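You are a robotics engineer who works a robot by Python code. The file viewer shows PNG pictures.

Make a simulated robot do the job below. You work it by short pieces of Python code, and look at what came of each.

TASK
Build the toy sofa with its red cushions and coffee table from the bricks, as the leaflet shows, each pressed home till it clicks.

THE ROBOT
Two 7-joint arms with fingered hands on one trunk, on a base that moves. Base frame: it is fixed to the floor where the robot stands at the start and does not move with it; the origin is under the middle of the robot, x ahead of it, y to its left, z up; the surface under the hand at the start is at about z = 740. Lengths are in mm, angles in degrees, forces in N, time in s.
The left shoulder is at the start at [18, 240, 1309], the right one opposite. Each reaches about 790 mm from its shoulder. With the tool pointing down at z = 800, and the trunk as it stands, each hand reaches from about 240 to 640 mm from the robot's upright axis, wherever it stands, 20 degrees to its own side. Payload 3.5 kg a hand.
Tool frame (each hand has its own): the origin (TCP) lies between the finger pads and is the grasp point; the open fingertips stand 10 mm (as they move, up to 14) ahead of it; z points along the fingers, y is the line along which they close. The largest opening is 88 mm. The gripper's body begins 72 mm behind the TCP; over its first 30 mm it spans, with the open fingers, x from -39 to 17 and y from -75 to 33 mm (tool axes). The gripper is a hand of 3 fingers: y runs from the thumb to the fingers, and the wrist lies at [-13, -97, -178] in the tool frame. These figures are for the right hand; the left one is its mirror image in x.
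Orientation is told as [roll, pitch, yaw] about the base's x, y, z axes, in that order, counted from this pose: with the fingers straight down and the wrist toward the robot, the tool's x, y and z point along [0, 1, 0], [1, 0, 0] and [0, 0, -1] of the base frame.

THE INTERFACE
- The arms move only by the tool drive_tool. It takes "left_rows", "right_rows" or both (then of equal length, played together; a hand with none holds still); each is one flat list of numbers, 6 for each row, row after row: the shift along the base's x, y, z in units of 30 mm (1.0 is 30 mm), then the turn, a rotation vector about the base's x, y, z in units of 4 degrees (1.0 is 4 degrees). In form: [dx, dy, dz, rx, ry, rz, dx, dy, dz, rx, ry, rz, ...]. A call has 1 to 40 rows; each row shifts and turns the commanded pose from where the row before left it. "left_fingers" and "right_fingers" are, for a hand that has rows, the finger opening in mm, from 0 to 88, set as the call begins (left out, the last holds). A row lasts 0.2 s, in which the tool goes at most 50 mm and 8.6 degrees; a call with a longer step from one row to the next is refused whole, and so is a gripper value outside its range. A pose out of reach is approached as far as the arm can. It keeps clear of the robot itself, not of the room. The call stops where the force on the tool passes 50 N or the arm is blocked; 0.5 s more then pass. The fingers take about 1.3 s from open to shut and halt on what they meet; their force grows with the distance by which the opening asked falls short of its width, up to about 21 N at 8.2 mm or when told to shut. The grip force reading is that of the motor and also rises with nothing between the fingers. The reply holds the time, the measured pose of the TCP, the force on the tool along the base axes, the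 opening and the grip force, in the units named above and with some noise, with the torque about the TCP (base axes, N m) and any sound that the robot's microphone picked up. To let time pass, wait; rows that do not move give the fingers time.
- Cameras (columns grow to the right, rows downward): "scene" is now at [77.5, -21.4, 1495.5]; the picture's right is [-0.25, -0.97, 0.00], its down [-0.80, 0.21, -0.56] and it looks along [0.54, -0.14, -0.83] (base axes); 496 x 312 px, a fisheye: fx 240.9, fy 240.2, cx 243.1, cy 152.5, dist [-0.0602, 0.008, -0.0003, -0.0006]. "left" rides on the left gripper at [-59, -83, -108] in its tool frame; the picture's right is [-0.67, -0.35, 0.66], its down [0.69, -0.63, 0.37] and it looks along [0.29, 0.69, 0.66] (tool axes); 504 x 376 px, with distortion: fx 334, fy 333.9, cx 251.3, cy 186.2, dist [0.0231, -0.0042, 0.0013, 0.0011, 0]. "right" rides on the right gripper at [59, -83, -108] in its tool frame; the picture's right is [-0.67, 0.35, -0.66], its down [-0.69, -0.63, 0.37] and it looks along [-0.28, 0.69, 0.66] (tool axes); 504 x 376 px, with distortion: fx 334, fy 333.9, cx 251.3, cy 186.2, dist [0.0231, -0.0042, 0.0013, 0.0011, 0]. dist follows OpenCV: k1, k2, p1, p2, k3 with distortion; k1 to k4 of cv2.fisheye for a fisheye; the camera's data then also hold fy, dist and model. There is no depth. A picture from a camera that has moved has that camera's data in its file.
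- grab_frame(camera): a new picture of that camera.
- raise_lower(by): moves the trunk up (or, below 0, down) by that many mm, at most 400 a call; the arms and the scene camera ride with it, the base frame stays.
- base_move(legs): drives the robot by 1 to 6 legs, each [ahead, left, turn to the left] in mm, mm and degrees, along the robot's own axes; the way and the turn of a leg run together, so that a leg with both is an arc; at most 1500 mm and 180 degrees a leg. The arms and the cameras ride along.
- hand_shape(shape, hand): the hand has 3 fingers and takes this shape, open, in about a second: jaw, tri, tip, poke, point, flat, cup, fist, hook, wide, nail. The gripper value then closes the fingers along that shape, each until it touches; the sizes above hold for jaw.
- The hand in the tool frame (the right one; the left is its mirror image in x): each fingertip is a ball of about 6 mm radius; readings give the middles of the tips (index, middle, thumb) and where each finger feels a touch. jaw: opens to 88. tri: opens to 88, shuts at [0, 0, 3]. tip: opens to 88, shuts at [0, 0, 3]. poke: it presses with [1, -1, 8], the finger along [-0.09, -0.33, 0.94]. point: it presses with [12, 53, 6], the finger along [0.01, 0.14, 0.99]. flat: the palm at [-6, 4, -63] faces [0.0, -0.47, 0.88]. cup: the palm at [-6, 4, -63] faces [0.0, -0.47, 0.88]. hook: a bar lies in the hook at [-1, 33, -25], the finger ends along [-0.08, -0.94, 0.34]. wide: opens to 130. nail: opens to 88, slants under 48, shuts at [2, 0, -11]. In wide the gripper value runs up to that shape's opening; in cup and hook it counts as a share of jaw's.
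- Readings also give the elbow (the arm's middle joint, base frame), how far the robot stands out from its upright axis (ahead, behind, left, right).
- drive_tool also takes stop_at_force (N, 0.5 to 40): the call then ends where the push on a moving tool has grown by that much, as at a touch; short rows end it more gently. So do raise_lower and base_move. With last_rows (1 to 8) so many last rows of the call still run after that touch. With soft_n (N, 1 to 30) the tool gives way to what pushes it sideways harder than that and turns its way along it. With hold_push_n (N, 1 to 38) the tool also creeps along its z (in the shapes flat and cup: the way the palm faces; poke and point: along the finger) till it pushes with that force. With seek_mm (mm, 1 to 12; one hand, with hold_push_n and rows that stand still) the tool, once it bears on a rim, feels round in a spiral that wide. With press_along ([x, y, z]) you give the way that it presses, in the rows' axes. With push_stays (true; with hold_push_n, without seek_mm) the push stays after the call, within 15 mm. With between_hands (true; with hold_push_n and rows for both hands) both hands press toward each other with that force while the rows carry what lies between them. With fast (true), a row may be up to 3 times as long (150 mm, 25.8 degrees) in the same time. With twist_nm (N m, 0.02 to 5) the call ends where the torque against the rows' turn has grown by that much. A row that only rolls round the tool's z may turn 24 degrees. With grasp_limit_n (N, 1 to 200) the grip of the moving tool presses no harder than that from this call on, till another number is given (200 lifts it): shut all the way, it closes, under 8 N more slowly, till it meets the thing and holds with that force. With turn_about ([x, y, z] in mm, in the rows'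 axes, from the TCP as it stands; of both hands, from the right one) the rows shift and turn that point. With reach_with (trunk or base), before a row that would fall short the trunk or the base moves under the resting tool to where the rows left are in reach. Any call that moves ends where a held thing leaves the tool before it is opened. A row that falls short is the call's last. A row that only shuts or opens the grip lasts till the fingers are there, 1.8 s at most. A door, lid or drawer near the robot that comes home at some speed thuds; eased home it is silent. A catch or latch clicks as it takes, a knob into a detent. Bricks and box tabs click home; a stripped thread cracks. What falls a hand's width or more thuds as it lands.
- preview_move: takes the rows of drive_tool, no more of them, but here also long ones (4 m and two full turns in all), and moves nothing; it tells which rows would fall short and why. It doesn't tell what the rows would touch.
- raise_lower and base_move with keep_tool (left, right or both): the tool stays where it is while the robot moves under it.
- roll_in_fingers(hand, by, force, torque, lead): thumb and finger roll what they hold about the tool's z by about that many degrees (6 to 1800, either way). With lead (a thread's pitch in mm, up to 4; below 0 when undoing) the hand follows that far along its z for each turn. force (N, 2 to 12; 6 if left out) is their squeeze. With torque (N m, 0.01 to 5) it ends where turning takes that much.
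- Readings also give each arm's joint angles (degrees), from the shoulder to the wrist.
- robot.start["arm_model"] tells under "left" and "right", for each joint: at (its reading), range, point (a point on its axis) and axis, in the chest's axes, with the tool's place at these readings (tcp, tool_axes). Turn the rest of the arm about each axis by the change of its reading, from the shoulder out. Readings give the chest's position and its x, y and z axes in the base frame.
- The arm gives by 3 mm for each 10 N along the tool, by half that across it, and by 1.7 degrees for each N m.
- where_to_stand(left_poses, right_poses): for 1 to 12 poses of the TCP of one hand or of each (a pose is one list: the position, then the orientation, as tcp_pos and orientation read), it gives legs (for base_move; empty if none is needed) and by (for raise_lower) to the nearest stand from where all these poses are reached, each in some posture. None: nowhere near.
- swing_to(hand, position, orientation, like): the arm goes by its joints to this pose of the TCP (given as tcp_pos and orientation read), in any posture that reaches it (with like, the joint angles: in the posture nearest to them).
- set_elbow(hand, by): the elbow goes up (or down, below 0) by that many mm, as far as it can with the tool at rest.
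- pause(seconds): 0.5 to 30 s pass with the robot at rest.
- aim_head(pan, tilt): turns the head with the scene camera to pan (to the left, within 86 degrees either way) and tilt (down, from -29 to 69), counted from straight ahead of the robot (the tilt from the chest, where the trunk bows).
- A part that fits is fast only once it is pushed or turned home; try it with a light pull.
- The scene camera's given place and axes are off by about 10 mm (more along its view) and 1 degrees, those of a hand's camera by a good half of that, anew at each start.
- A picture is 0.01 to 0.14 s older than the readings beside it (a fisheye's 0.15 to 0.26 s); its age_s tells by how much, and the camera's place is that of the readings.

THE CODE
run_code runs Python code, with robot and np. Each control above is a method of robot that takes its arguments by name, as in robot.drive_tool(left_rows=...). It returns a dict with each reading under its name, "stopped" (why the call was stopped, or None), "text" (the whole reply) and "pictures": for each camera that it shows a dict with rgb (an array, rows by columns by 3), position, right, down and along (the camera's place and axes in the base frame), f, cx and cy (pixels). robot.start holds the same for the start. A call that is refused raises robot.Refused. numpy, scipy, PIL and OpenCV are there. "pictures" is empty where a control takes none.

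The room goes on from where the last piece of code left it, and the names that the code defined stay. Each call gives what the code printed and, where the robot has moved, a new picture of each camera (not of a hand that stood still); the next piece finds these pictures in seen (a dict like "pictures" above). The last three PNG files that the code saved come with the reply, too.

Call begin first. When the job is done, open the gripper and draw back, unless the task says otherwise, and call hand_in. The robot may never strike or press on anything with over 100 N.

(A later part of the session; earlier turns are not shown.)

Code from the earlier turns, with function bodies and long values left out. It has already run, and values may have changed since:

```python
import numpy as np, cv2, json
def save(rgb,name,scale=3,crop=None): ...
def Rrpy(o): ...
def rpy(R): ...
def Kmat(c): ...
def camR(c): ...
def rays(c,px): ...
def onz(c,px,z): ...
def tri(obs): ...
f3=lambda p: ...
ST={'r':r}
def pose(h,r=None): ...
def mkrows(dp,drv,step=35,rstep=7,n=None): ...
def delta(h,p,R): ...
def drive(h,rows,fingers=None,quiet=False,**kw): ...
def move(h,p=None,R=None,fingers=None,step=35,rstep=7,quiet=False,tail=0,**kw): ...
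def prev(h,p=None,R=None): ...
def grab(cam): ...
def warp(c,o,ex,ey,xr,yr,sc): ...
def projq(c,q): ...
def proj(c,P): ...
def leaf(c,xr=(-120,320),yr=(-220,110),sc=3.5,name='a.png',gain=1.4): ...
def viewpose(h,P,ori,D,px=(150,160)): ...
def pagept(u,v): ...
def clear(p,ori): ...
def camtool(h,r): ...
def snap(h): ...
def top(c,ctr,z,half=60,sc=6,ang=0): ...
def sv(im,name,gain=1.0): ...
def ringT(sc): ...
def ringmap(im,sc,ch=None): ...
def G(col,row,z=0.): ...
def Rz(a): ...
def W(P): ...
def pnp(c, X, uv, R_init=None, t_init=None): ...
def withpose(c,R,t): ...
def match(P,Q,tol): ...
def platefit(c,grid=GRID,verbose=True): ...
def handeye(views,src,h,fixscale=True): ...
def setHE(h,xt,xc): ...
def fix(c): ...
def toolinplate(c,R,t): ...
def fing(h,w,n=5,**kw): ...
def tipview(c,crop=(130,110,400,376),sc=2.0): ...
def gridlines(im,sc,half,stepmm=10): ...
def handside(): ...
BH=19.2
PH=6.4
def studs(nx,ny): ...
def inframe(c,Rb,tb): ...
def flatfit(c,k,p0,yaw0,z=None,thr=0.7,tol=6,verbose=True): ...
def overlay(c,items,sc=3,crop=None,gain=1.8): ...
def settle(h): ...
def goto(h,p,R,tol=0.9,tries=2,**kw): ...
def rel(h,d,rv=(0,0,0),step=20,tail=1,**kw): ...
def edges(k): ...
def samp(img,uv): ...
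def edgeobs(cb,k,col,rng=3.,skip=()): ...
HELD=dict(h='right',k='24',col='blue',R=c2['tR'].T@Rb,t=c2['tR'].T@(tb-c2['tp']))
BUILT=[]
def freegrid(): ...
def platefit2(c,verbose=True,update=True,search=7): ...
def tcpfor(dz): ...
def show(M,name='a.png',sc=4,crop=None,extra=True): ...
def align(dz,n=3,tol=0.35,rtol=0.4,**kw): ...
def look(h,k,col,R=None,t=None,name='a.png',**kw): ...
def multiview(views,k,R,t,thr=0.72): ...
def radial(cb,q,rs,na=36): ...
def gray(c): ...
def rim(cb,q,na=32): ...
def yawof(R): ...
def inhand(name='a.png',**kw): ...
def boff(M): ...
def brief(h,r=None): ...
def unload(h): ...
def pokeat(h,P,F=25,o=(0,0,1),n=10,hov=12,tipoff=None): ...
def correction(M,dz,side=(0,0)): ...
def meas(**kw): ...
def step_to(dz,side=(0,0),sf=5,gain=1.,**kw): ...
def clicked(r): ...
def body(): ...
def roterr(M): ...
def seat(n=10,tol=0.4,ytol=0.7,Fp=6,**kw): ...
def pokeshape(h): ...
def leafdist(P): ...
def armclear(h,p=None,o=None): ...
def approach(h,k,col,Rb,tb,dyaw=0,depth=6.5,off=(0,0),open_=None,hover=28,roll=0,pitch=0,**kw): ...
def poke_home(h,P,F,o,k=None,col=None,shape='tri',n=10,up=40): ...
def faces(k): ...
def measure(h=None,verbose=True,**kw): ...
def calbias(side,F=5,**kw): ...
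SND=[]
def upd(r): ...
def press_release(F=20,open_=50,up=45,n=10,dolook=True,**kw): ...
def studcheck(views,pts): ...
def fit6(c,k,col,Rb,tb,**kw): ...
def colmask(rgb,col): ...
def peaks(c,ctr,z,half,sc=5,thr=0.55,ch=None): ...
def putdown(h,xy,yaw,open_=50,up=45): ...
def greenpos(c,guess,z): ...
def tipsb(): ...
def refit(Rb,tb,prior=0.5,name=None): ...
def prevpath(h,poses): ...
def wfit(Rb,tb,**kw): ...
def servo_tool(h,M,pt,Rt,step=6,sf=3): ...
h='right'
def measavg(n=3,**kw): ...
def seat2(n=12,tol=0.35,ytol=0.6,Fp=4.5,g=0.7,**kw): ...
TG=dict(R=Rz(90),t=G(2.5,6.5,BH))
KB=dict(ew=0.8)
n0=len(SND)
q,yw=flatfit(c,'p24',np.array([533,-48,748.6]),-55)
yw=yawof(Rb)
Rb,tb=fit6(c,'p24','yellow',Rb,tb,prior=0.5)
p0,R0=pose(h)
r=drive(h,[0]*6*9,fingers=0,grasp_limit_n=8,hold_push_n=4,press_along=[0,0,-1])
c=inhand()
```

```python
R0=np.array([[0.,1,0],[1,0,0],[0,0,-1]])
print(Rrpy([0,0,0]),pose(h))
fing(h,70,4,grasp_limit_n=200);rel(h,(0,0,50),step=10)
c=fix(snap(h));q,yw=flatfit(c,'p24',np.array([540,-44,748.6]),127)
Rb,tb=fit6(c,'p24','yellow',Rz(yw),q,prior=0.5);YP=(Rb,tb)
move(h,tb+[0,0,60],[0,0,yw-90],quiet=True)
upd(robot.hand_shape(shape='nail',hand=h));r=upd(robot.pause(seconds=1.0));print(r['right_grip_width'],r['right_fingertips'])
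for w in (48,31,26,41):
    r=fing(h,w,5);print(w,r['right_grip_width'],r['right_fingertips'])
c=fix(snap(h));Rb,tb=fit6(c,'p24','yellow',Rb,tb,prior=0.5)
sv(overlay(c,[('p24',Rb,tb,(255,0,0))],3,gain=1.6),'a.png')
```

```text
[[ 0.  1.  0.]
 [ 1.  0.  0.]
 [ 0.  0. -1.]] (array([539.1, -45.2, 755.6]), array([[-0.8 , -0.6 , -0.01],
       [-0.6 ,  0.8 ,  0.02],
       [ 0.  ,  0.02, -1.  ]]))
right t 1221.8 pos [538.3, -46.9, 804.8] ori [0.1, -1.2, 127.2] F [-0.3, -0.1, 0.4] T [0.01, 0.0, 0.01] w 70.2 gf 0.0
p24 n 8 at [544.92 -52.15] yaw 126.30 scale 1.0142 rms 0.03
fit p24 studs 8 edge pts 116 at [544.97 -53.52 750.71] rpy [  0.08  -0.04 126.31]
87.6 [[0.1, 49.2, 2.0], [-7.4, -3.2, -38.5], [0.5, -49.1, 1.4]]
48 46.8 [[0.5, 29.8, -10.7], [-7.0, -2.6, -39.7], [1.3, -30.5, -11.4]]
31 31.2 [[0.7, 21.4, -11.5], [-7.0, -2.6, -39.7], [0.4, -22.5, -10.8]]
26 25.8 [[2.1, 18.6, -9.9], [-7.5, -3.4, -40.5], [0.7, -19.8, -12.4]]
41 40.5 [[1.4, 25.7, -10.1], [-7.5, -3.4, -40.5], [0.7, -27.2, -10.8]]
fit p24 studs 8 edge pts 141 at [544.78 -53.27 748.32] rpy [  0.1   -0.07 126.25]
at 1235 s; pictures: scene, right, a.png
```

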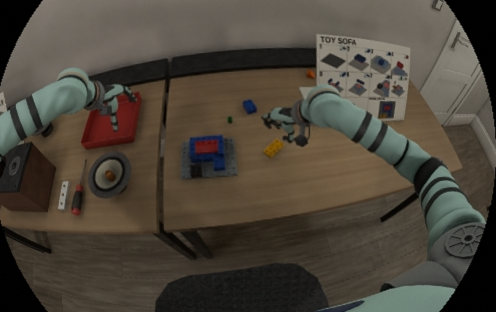

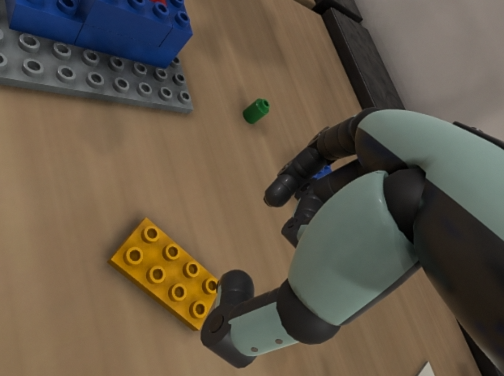

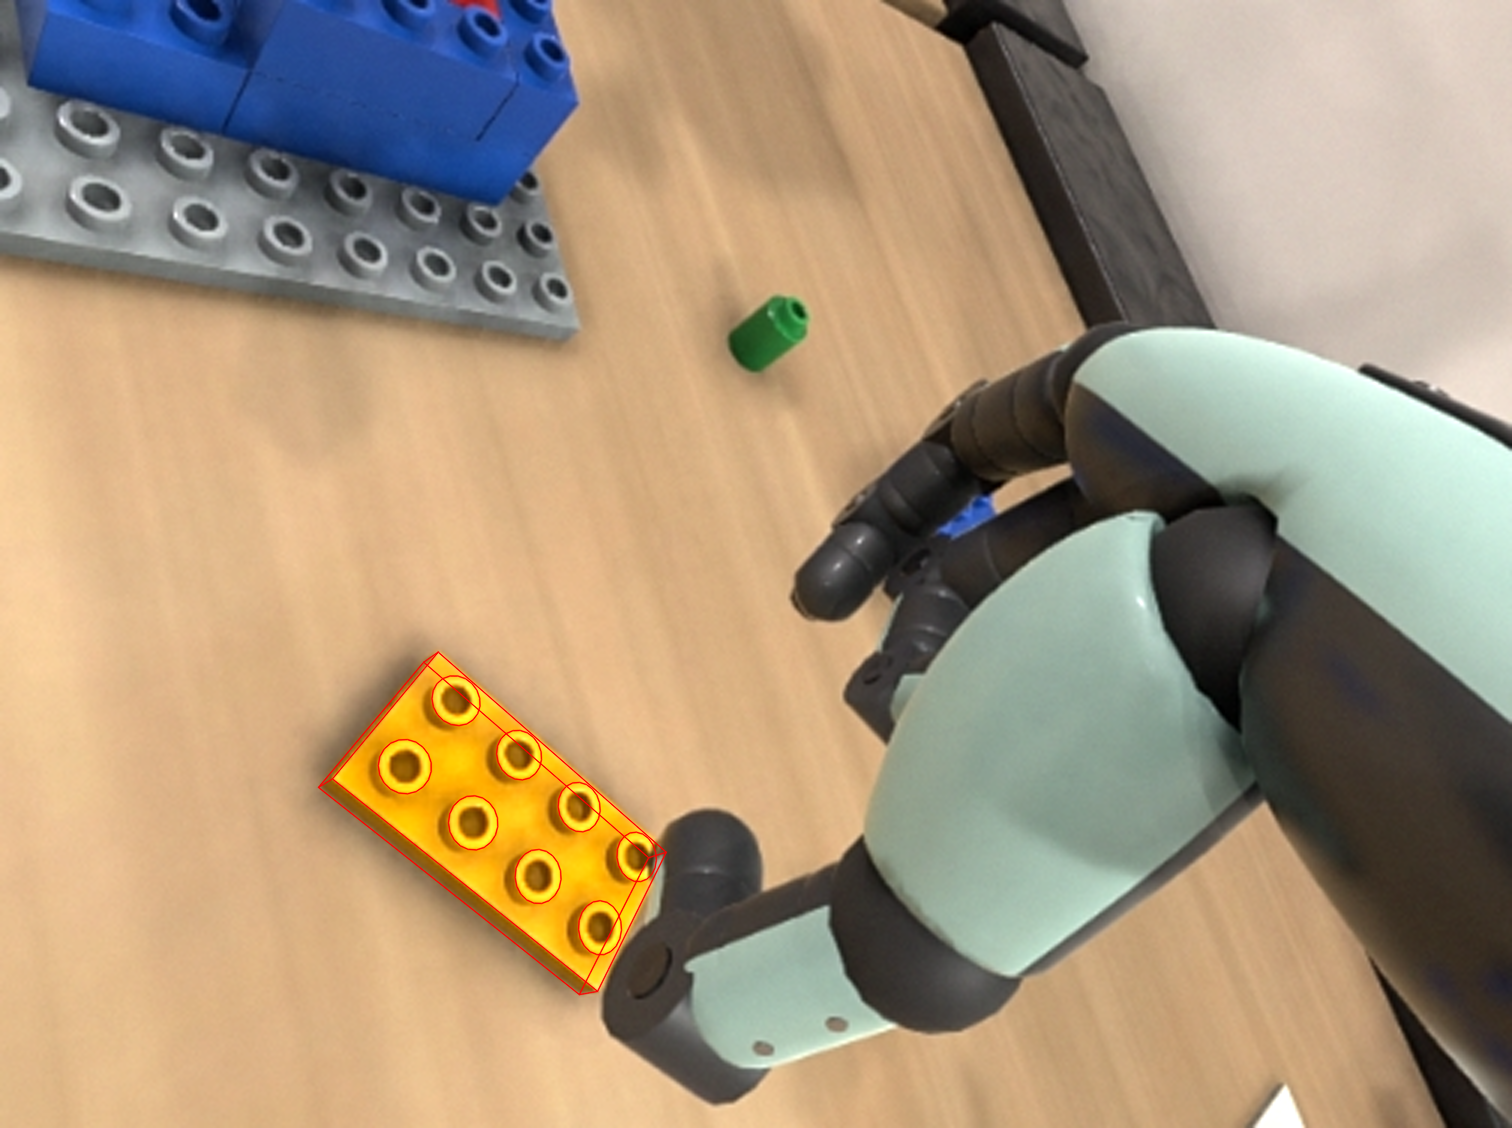

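```python
c,Rb,tb=approach(h,'p24','yellow',Rb,tb,dyaw=-90,depth=8.5,off=(-10.5,0),open_=42)
r=drive(h,[0]*6*9,hold_push_n=3,press_along=[0,0,-1]);print(r.get('right_touch'),r['right_fingertips'])
c=inhand(None);tipsb()
r=drive(h,[0]*6*10,fingers=0,grasp_limit_n=6,hold_push_n=3,press_along=[0,0,-1]);print(r.get('right_touch'))
c=inhand('b.png');tipsb()
```

```text
fit p24 studs 7 edge pts 128 at [545.15 -53.15 749.58] rpy [  0.1    0.05 126.07]
fit p24 studs 7 edge pts 100 at [544.65 -52.77 750.5 ] rpy [  0.17  -0.06 125.96]
fit p24 studs 8 edge pts 93 at [545.46 -53.39 751.51] rpy [  0.35  -0.04 126.24]
fit p24 studs 8 edge pts 90 at [545.5  -53.83 750.2 ] rpy [  0.16   0.07 126.12]
in tool [10.81  0.14 -7.98]
right t 1245.0 pos [549.9, -61.1, 737.0] ori [0.1, -0.3, 36.3] F [0.33, -0.33, 1.0] T [0.01, 0.0, -0.04] w 41.7 gf 0.0
[[3.1, 23.1, -2.9], None, [-2.4, -23.3, -4.1]] [[0.3, 26.3, -10.6], [-7.5, -3.4, -40.5], [1.8, -27.4, -12.5]]
fit p24 studs 7 edge pts 115 at [543.61 -52.95 751.09] rpy [  0.46   0.07 126.19]
in tool [ 10.23  -0.23 -14.07] tips [[-0.8, 26.9, -10.3], [-7.5, -3.4, -40.5], [-0.1, -28.5, -11.9]] touch [[3.2, 23.5, -3.8], None, [-2.9, -23.7, -4.1]]
tips in brick frame [[-11.0, -27.2, 7.3], [-17.8, 3.5, 37.0], [-10.4, 28.2, 8.1]]
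right t 1247.9 pos [549.9, -61.3, 736.8] ori [0.2, -0.1, 36.4] F [-0.05, 0.01, 2.79] T [0.04, -0.01, 0.01] w 26.4 gf 6.2
[[1.0, 14.4, -7.9], None, [0.4, -17.5, -9.2]]
fit p24 studs 6 edge pts 80 at [542.59 -54.01 751.09] rpy [  0.22  -0.15 126.55]
in tool [ 10.26  -1.53 -14.26] tips [[0.7, 17.9, -10.9], [-7.6, -1.2, -50.1], [1.4, -20.9, -10.5]] touch [[1.0, 14.9, -7.0], None, [0.2, -16.9, -8.5]]
tips in brick frame [[-9.6, -19.4, 7.4], [-17.9, -0.1, 46.5], [-8.8, 19.4, 6.8]]
at 1248 s; pictures: scene, right, b.png
```

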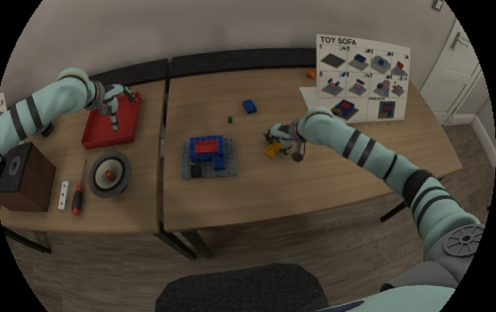

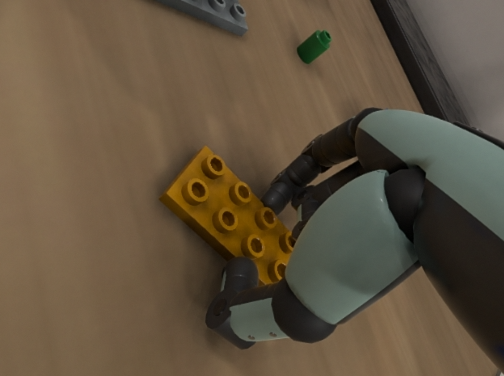

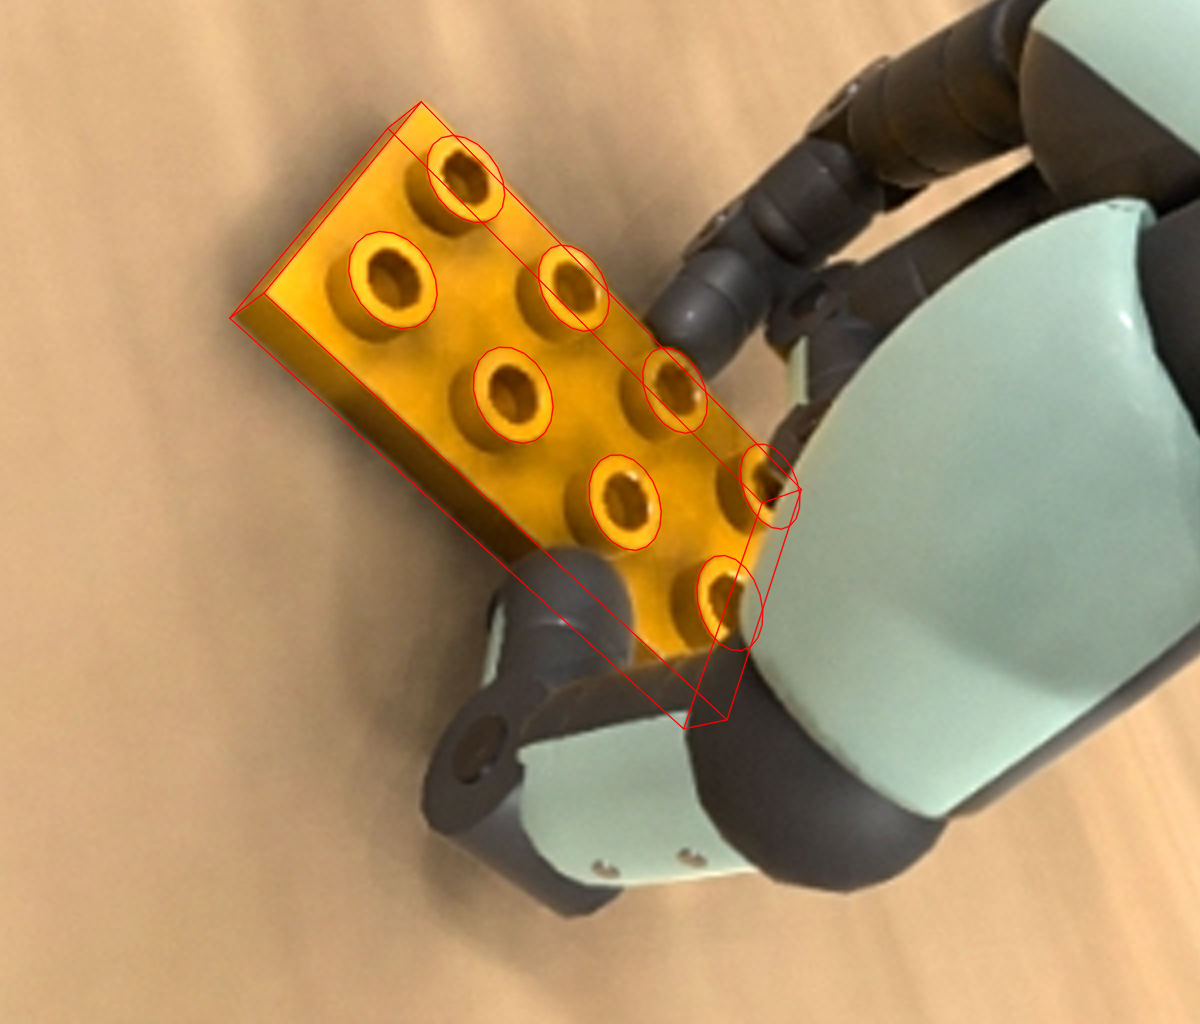

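```python
rel(h,(0,0,8),step=4)
for i in range(3):
    c=inhand(None);upd(robot.pause(seconds=1.5))
c=inhand();tipsb()
```

```text
right t 1249.2 pos [550.7, -60.6, 741.3] ori [0.2, -0.1, 36.3] F [-0.5, 0.6, -0.7] T [0.02, 0.02, 0.02] w 26.2 gf 5.8
fit p24 studs 7 edge pts 79 at [542.93 -53.2  752.98] rpy [ -4.82   3.9  126.43]
in tool [ 10.64  -2.08 -11.65] tips [[1.6, 19.4, -10.1], [-7.6, -1.2, -50.1], [1.4, -20.9, -10.5]] touch [[0.7, 15.0, -8.0], None, [-2.0, -16.7, -6.3]]
fit p24 studs 8 edge pts 75 at [542.72 -53.15 752.91] rpy [ -4.75   3.56 126.72]
in tool [ 10.68  -2.14 -11.69] tips [[1.6, 19.4, -10.1], [-7.6, -1.2, -50.1], [1.4, -20.9, -10.5]] touch [[0.3, 15.0, -7.7], None, [-1.5, -17.6, -6.1]]
fit p24 studs 8 edge pts 74 at [542.72 -53.15 752.91] rpy [ -4.74   3.62 126.69]
in tool [ 10.67  -2.14 -11.68] tips [[1.6, 19.4, -10.1], [-7.6, -1.2, -50.1], [1.4, -20.9, -10.5]] touch [[0.3, 14.8, -8.8], None, [-1.1, -16.9, -5.8]]
fit p24 studs 8 edge pts 65 at [542.4  -54.58 752.72] rpy [ -6.01   3.3  129.73]
in tool [  9.71  -3.28 -11.49] tips [[1.1, 18.3, -9.5], [-7.8, -1.5, -49.5], [-0.9, -20.9, -10.4]] touch [[-0.8, 15.6, -6.8], None, [-3.4, -17.4, -6.0]]
tips in brick frame [[-9.7, -20.7, 6.0], [-19.9, -4.5, 47.3], [-9.4, 18.3, 10.9]]
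at 1256 s; pictures: scene, right, a.png
```

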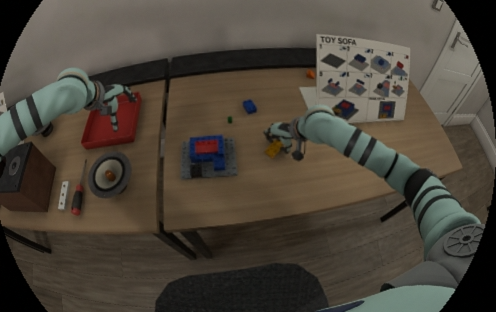

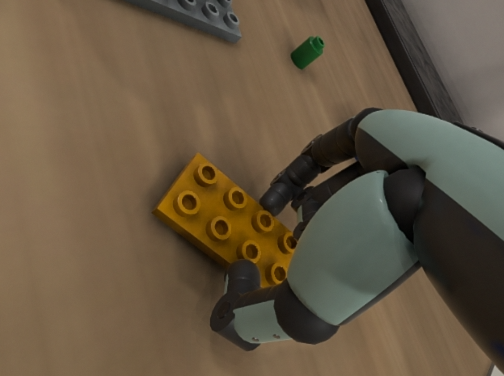

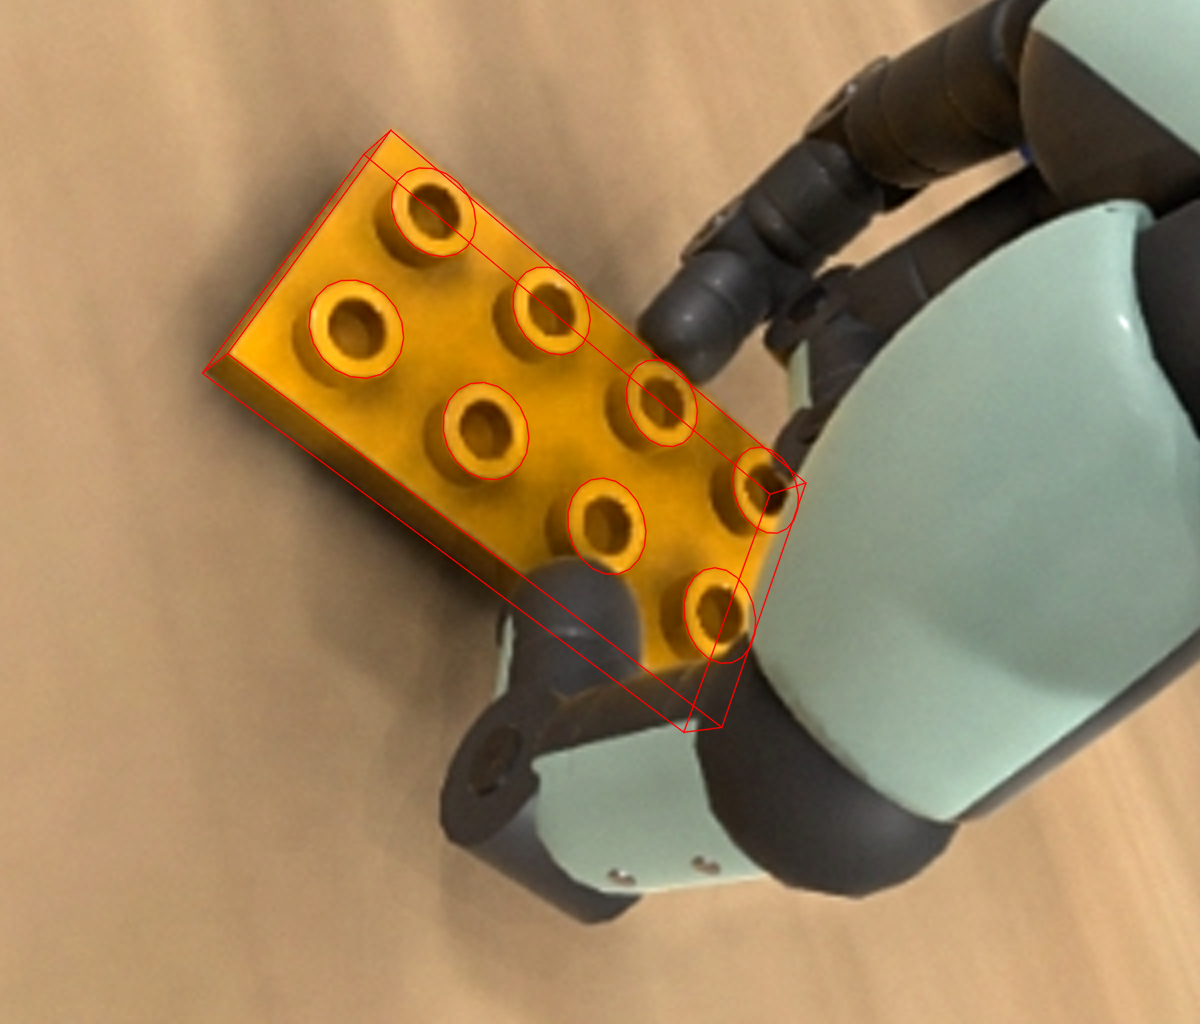

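```python
rel(h,(0,0,7),step=7)
for i in range(3):
    c=inhand(None);upd(robot.pause(seconds=1.5))
c=inhand();tipsb()
```

```text
right t 1256.3 pos [552.0, -60.2, 748.6] ori [0.2, -0.3, 36.5] F [0.7, -0.2, 0.0] T [0.01, -0.01, 0.01] w 25.8 gf 6.0
fit p24 studs 8 edge pts 73 at [543.43 -53.59 759.78] rpy [ -6.02   4.15 128.02]
in tool [ 10.39  -2.82 -11.26] tips [[1.1, 18.3, -9.5], [-7.8, -1.5, -49.5], [0.1, -20.9, -11.7]] touch [[-1.7, 14.7, -6.5], None, [-2.1, -16.8, -4.7]]
fit p24 studs 8 edge pts 74 at [543.34 -53.59 759.67] rpy [ -6.01   4.18 128.01]
in tool [ 10.38  -2.81 -11.25] tips [[1.1, 18.3, -9.5], [-7.8, -1.5, -49.5], [0.1, -20.9, -11.7]] touch [[-1.2, 15.6, -6.9], None, [-2.0, -17.1, -5.1]]
fit p24 studs 8 edge pts 73 at [543.33 -53.59 759.68] rpy [ -5.99   4.17 128.  ]
in tool [ 10.39  -2.82 -11.26] tips [[1.1, 18.3, -9.5], [-7.8, -1.5, -49.5], [0.1, -20.9, -11.7]] touch [[-0.9, 14.4, -6.7], None, [-2.1, -17.2, -4.6]]
fit p24 studs 8 edge pts 74 at [543.32 -53.59 759.68] rpy [ -6.02   4.16 128.02]
in tool [ 10.4   -2.83 -11.26] tips [[1.1, 18.3, -9.5], [-7.8, -1.5, -49.5], [0.1, -20.9, -11.7]] touch [[-1.1, 15.0, -7.5], None, [-1.9, -16.7, -5.2]]
tips in brick frame [[-9.7, -20.5, 6.1], [-21.1, -4.5, 47.2], [-9.8, 18.3, 12.2]]
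at 1263 s; pictures: scene, right, a.png
```

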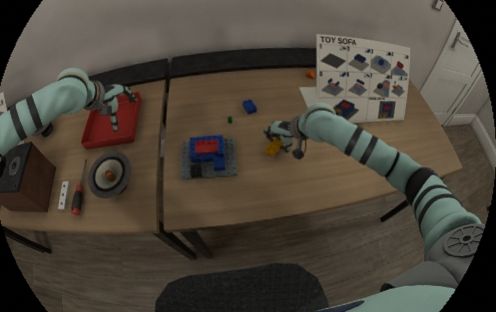

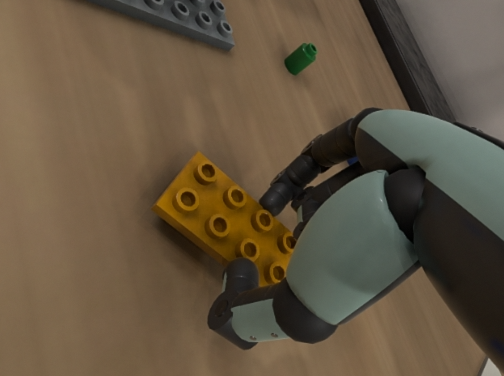

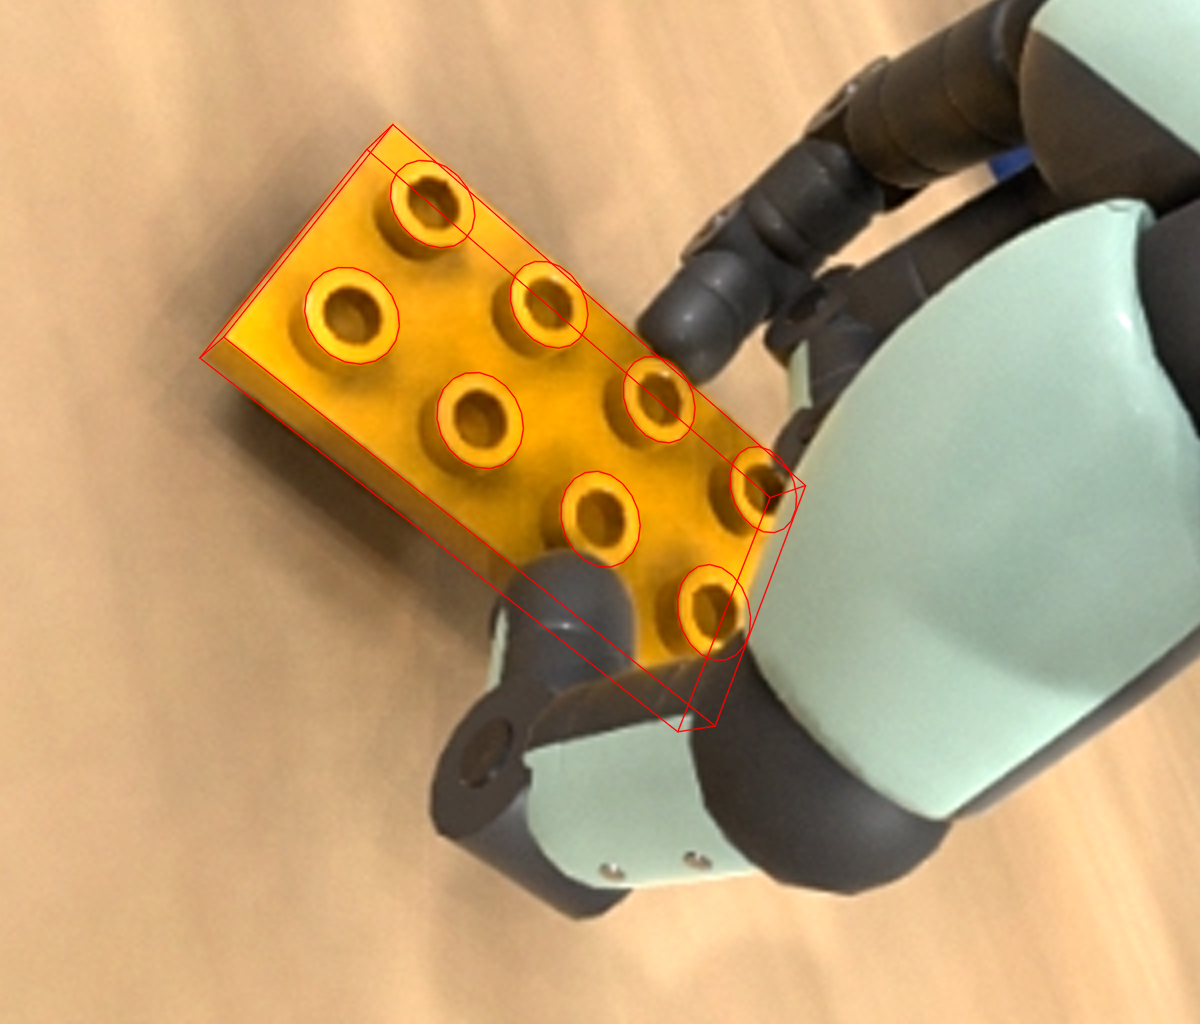

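```python
TG=dict(R=Rz(90),t=G(2.5,6.5,BH+PH));ST['bias']=0
def held_to(P,yaw,**kw):
    Rt=Rz(yaw)@HELD['R'].T;return move(HELD['h'],np.array(P)-Rt@HELD['t'],Rt,quiet=True,**kw)
p,Rt=tcpfor(15);print(p,W(TG['t']))
prevpath(h,[([440,-30,752],Rt),([440,170,752],Rt),([440,170,790],Rt),(p,Rt),(p-[0,0,16],Rt)])
held_to([530,-53,762],124,step=10,rstep=3);held_to([440,-20,762],100,step=15,rstep=4);c=inhand(None)
held_to([438,180,762],86,step=20,rstep=4);c=inhand(None)
held_to([440,180,792],86,step=10);c=inhand();brief(h);print(ST['r']['right_joint angles'])
```

```text
[497.56 167.68 776.85] [496.91 177.33 774.07]
15 every row is in reach
fit p24 studs 7 edge pts 80 at [440.06 -18.02 760.04] rpy [-1.38  3.95 98.59]
in tool [ 11.29  -2.35 -10.43] tips [[0.8, 18.4, -10.8], [-7.8, -1.5, -49.5], [2.1, -21.1, -10.7]] touch [[0.2, 14.1, -10.0], None, [-1.5, -17.2, -4.8]]
fit p24 studs 7 edge pts 90 at [436.87 180.45 760.09] rpy [-0.2   4.12 88.59]
in tool [11.27 -2.41 -9.46] tips [[2.8, 18.3, -10.0], [-7.8, -1.5, -49.5], [1.9, -21.2, -10.9]] touch [[1.5, 14.2, -10.2], None, [-1.2, -15.4, -5.2]]
fit p24 studs 7 edge pts 89 at [440.15 180.84 793.39] rpy [ 0.1   0.34 86.43]
in tool [11.28 -2.38 -9.25] tips [[2.8, 18.3, -10.0], [-7.8, -1.5, -49.5], [1.9, -21.2, -10.9]] touch [[1.3, 15.1, -9.9], None, [-1.5, -15.9, -5.4]]
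right t 1271.0 pos [440.0, 171.8, 781.7] ori [12.5, 7.9, -5.9] F [-0.04, -0.05, 0.11] T [0.0, -0.01, -0.02] w 25.5 gf 6.3
[36.1, 8.7, -49.7, 102.9, 39.8, -110.5, 108.8]
at 1271 s; pictures: scene, right, a.png
```

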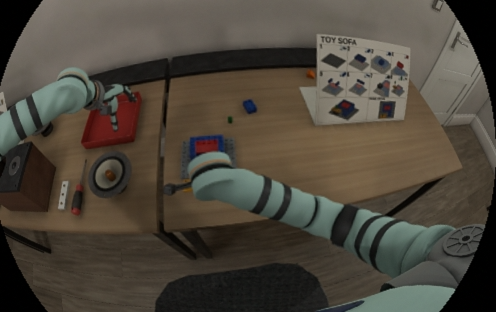

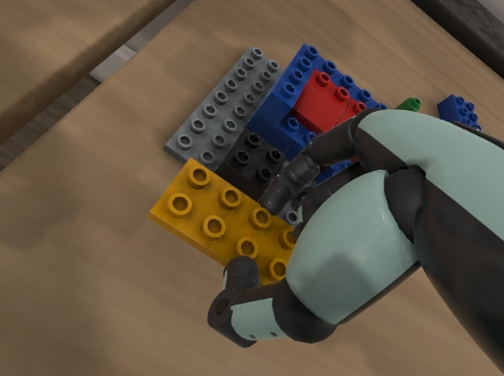

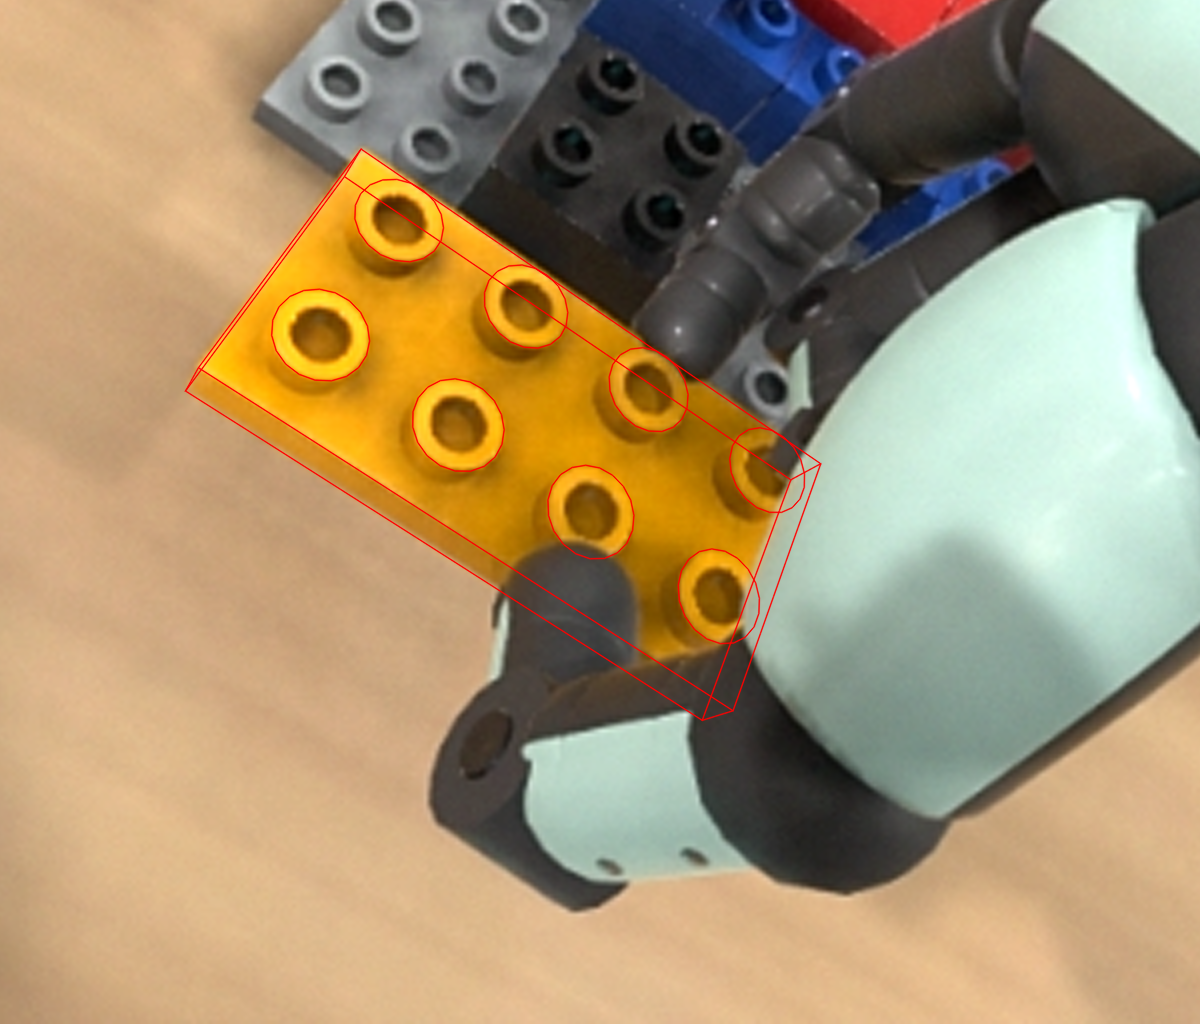

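```python
M=measure(h)
p,Rt=tcpfor(15)
r=move(h,p+[-8,0,0],Rt,step=10,quiet=True,tail=1,stop_at_force=2.5);print(r['stopped'])
M=meas();M=step_to(8,(-2,0),sf=2.5);show(M,sc=3,crop=(0,0,504,376));print(ST['r'].get('right_touch'))
```

```text
plate n 27 rms 0.08 at [543.77 143.22 749.52] rpy [-0.03  0.15 -4.46]
 held: studs 7 edges 90 in tool [11.28 -2.37 -9.25] | off target [-58.35  -2.46  18.  ] rot [-0.3  -0.08  0.89]
None
  n24 s7 e90 bottom [-6.71 -1.42 13.71] rot [-0.25 -0.23  0.15] tool [11.32 -2.46 -9.29] F [0.12, 0.2, -0.33] plate [543.78 143.48] -4.25
  n22 s7 e91 bottom [-2.03 -0.42  8.45] rot [ 0.05 -0.22 -0.31] tool [11.33 -2.5  -9.3 ] F [0.01, 0.01, -0.11] plate [543.71 142.54] -4.28
[[0.8, 15.1, -10.1], None, [-2.6, -16.1, -4.5]]
at 1277 s; pictures: scene, right, a.png
```

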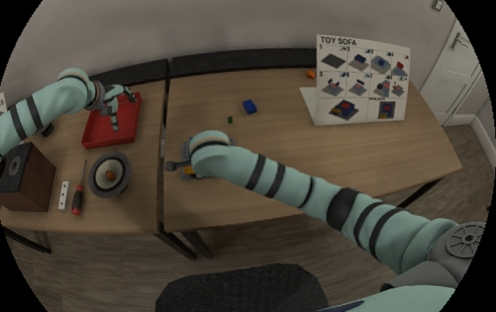

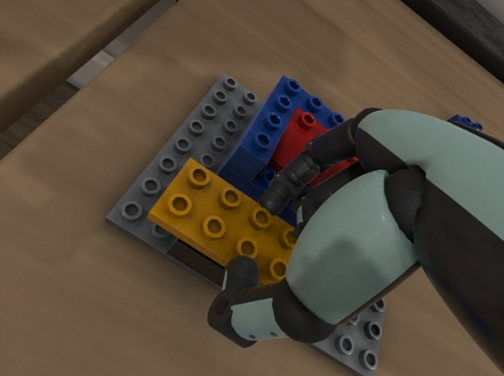

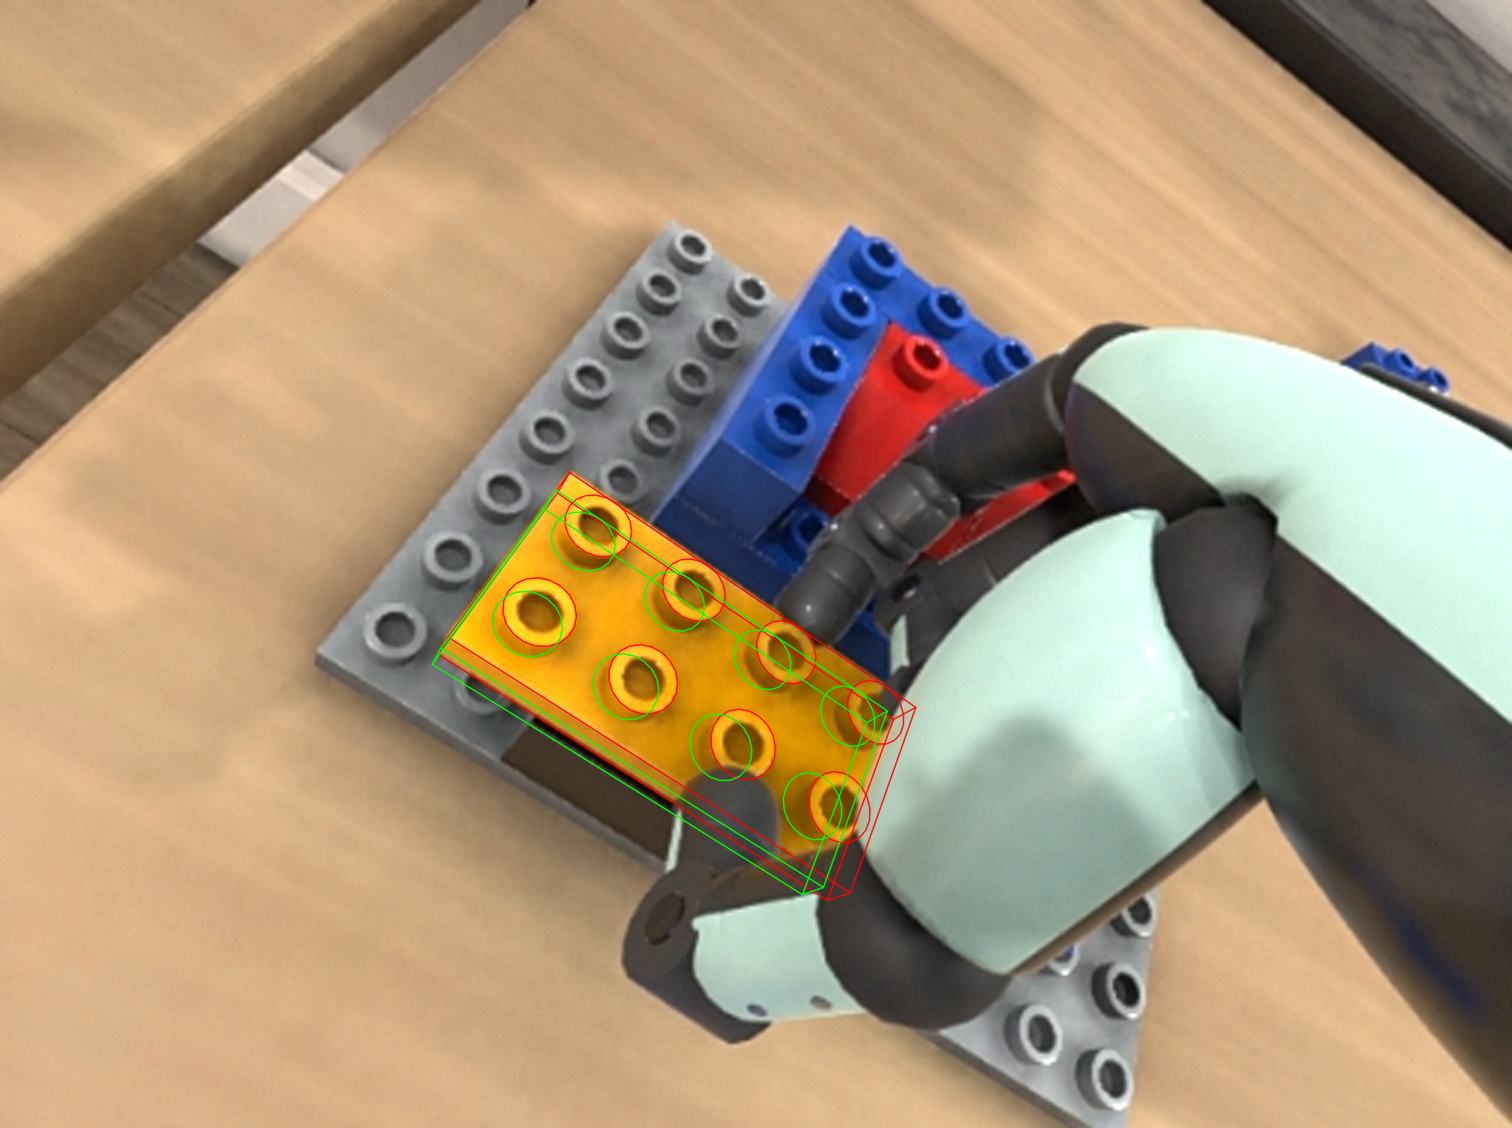

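```python
M=step_to(5.5,(0,0),sf=2.5,gain=0.9)
ok=seat2(Fp=2.5,ytol=0.6,tol=0.35);print(ok);show(ST['M']);print(ST['r'].get('right_touch'))
```

```text
n23 s7 e89 bottom [ 0.46 -0.14  5.62] rot [-0.34 -0.79 -1.55] tool [11.74 -2.67 -8.89] F [0.14, 0.13, -0.17] plate [542.68 143.6 ] -4.20
  n22 s7 e90 bottom [-0.15 -0.19  5.1 ] rot [-0.59 -0.4  -0.55] tool [11.77 -2.7  -8.88] F [-0.16, -0.4, -0.05] plate [544.57 143.4 ] -4.30
  n22 s7 e89 bottom [0.   0.22 3.5 ] rot [ 2.39 -1.54 -0.1 ] tool [11.6  -2.99 -9.92] F [-0.19, -1.03, 2.69] plate [542.12 143.46] -4.41
True
[[1.6, 14.3, -10.6], None, [-0.8, -17.0, -4.6]]
at 1281 s; pictures: scene, right, a.png
```

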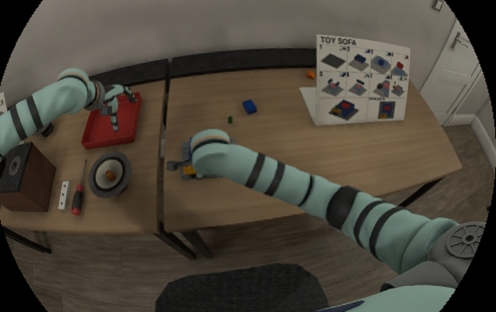

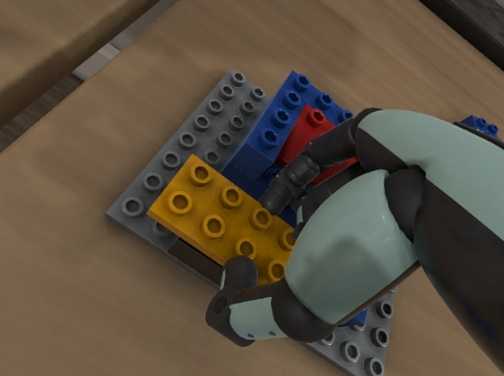

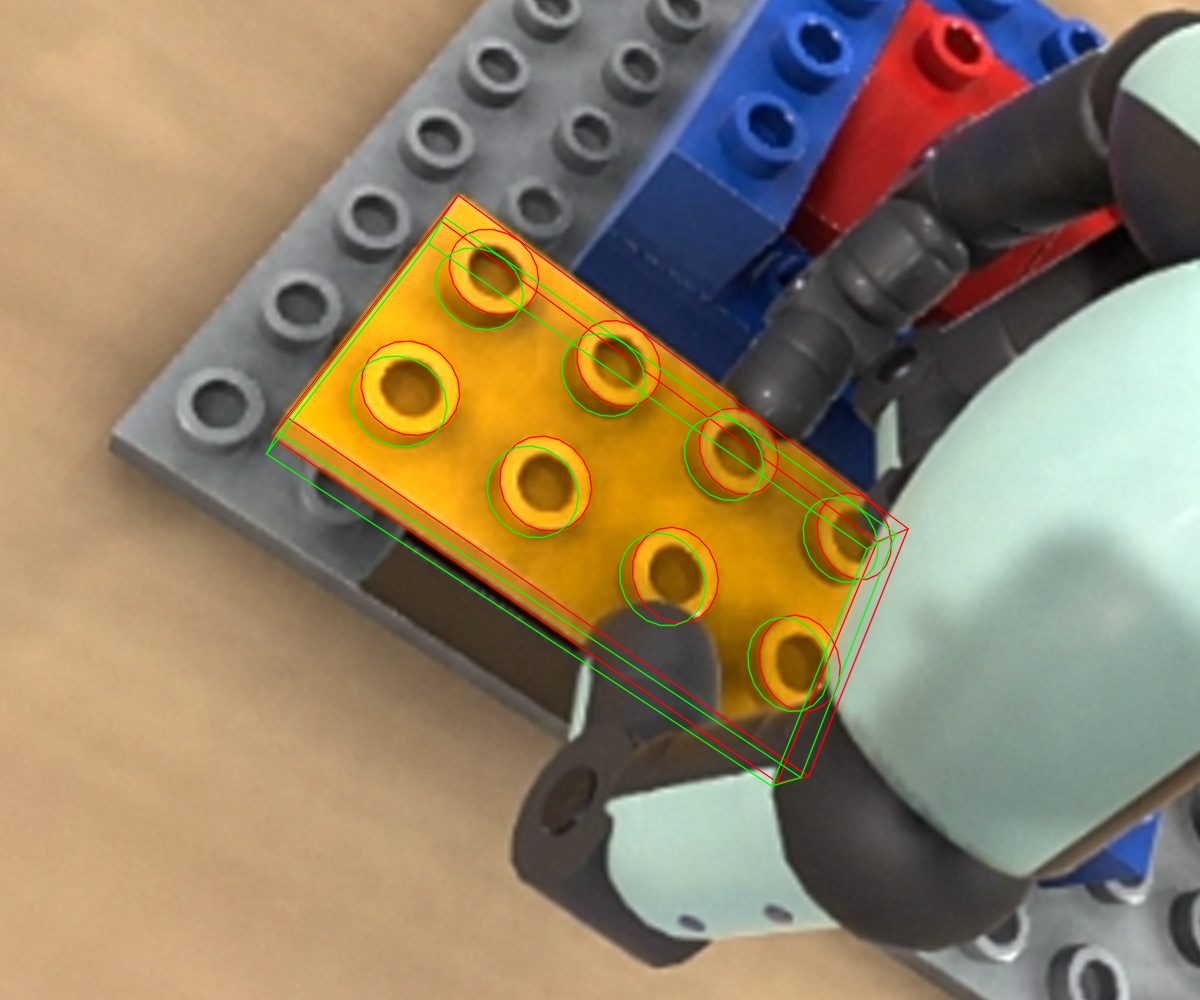

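```python
drive(h,[0]*6*4,hold_push_n=1,press_along=[0,0,-1],quiet=True)
r=fing(h,36,5,grasp_limit_n=200);brief(h);print(r.get('right_touch'))
rel(h,(0,0,8),step=3,quiet=True);rel(h,(0,0,40),step=8,quiet=True)
M=look(h,'p24','yellow',t=TG['t']+[0,0,3.5])
```

```text
right t 1283.9 pos [496.8, 169.6, 766.4] ori [13.0, 8.9, -5.8] F [0.1, 0.15, 0.67] T [-0.01, -0.05, -0.02] w 36.1 gf 0.0
[[0.0, 36.6, -9.9], None, None]
plate n 24 rms 0.08 at [542.18 144.75 749.4 ] rpy [ 0.09  0.29 -4.47]
 brick: studs 6 edges 124 off target [-0.25 -0.36  3.43] rot [ 2.07 -1.93 -0.41]
at 1287 s; pictures: scene, right, a.png
```

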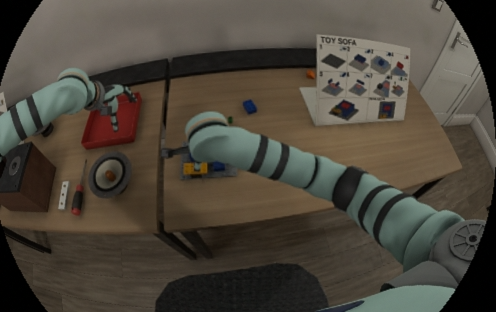

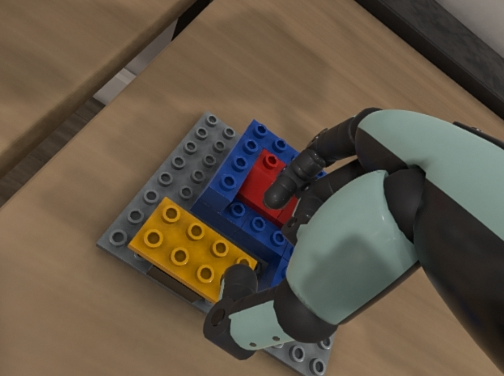

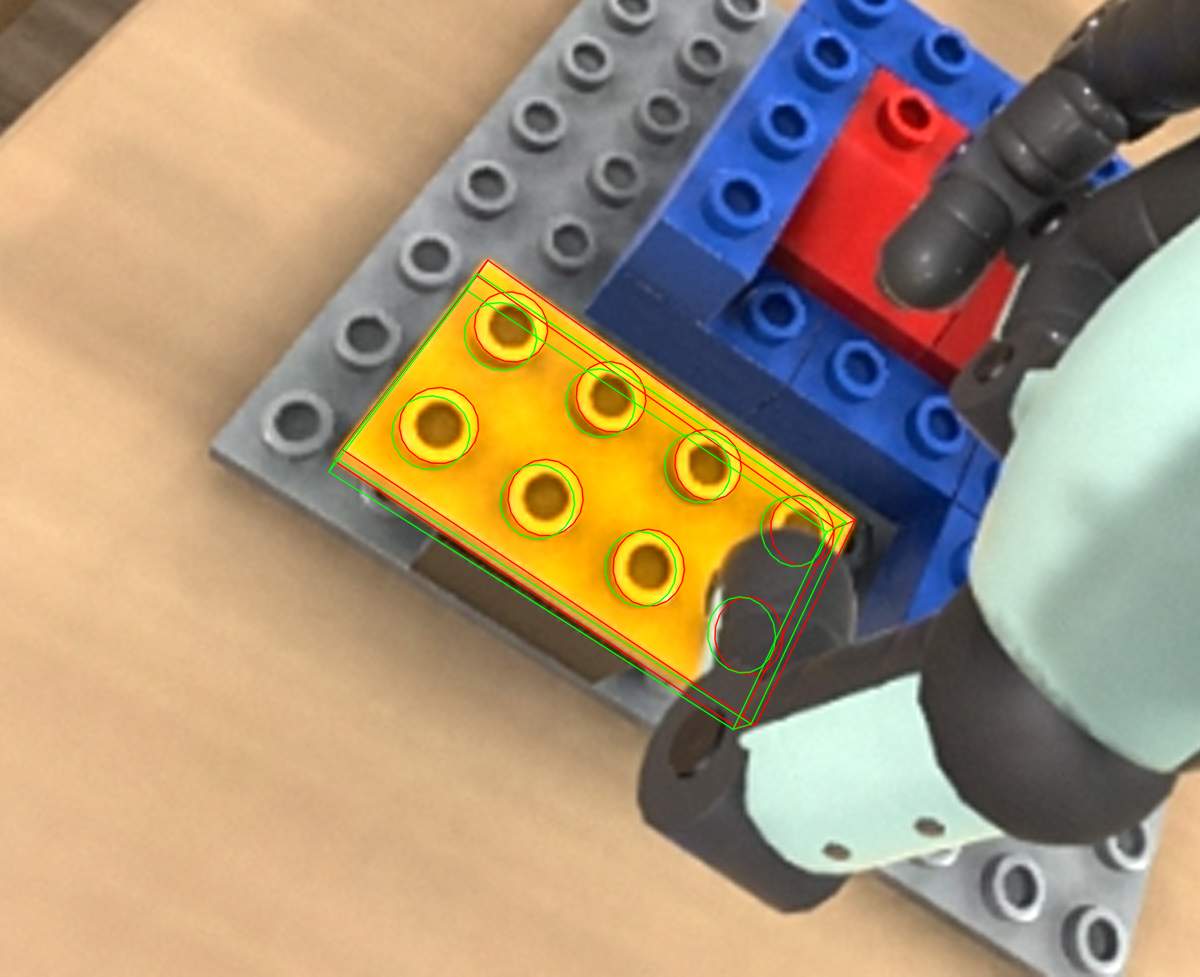

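```python
P=W(TG['t']+[0,0,-1])
move(h,P+[0,0,60],[0,0,40],quiet=True);move(h,P+[0,0,55],[0,0,84],quiet=True,tail=2)
upd(robot.hand_shape(shape='tri',hand=h));fing(h,70,5)
M=look(h,'p24','yellow',R=M['Rb'],t=M['tb'],name=None)
P=W(TG['t']+[0.3,0.3,-1]);n0=len(SND)
M=poke_home(h,P,18,(0,0,84),'p24','yellow');print(SND[n0:])
```

```text
plate n 7 rms 0.08 at [542.67 142.9  750.51] rpy [-0.2  -0.06 -4.4 ]
 brick: studs 8 edges 126 off target [-0.3  -0.49  3.7 ] rot [ 2.42 -1.9  -0.33]
tip [1.8, 1.3, 3.5]
   >> stopped in row 8 (right hand): the force on the tool changed by as much as was asked; the commanded pose now lies on the row's line, as far along as the tool got
right t 1302.5 pos [499.1, 179.6, 784.2] ori [0.1, 0.2, 84.0] F [0.5, 0.2, 0.1] T [-0.02, 0.01, 0.03] w 0.1 gf 0.1
touch at dz 0.6952369273689101 None
   >> heard: click
right t 1305.0 pos [499.3, 182.7, 780.3] ori [-0.1, -0.4, 83.9] F [1.16, 1.33, 14.98] T [0.02, 0.08, 0.01] w 0.1 gf 0.1
[2.1, -1.9, 2.3] [[3.8, 1.3, 8.0], None, None]
plate n 8 rms 0.05 at [544.26 146.47 749.94] rpy [-0.19 -0.11 -5.15]
 brick: studs 8 edges 140 off target [ 0.04 -0.03  0.14] rot [-0.28  0.   -0.05]
[(1305.0, 'heard: click')]
at 1311 s; pictures: scene, right, a.png
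```

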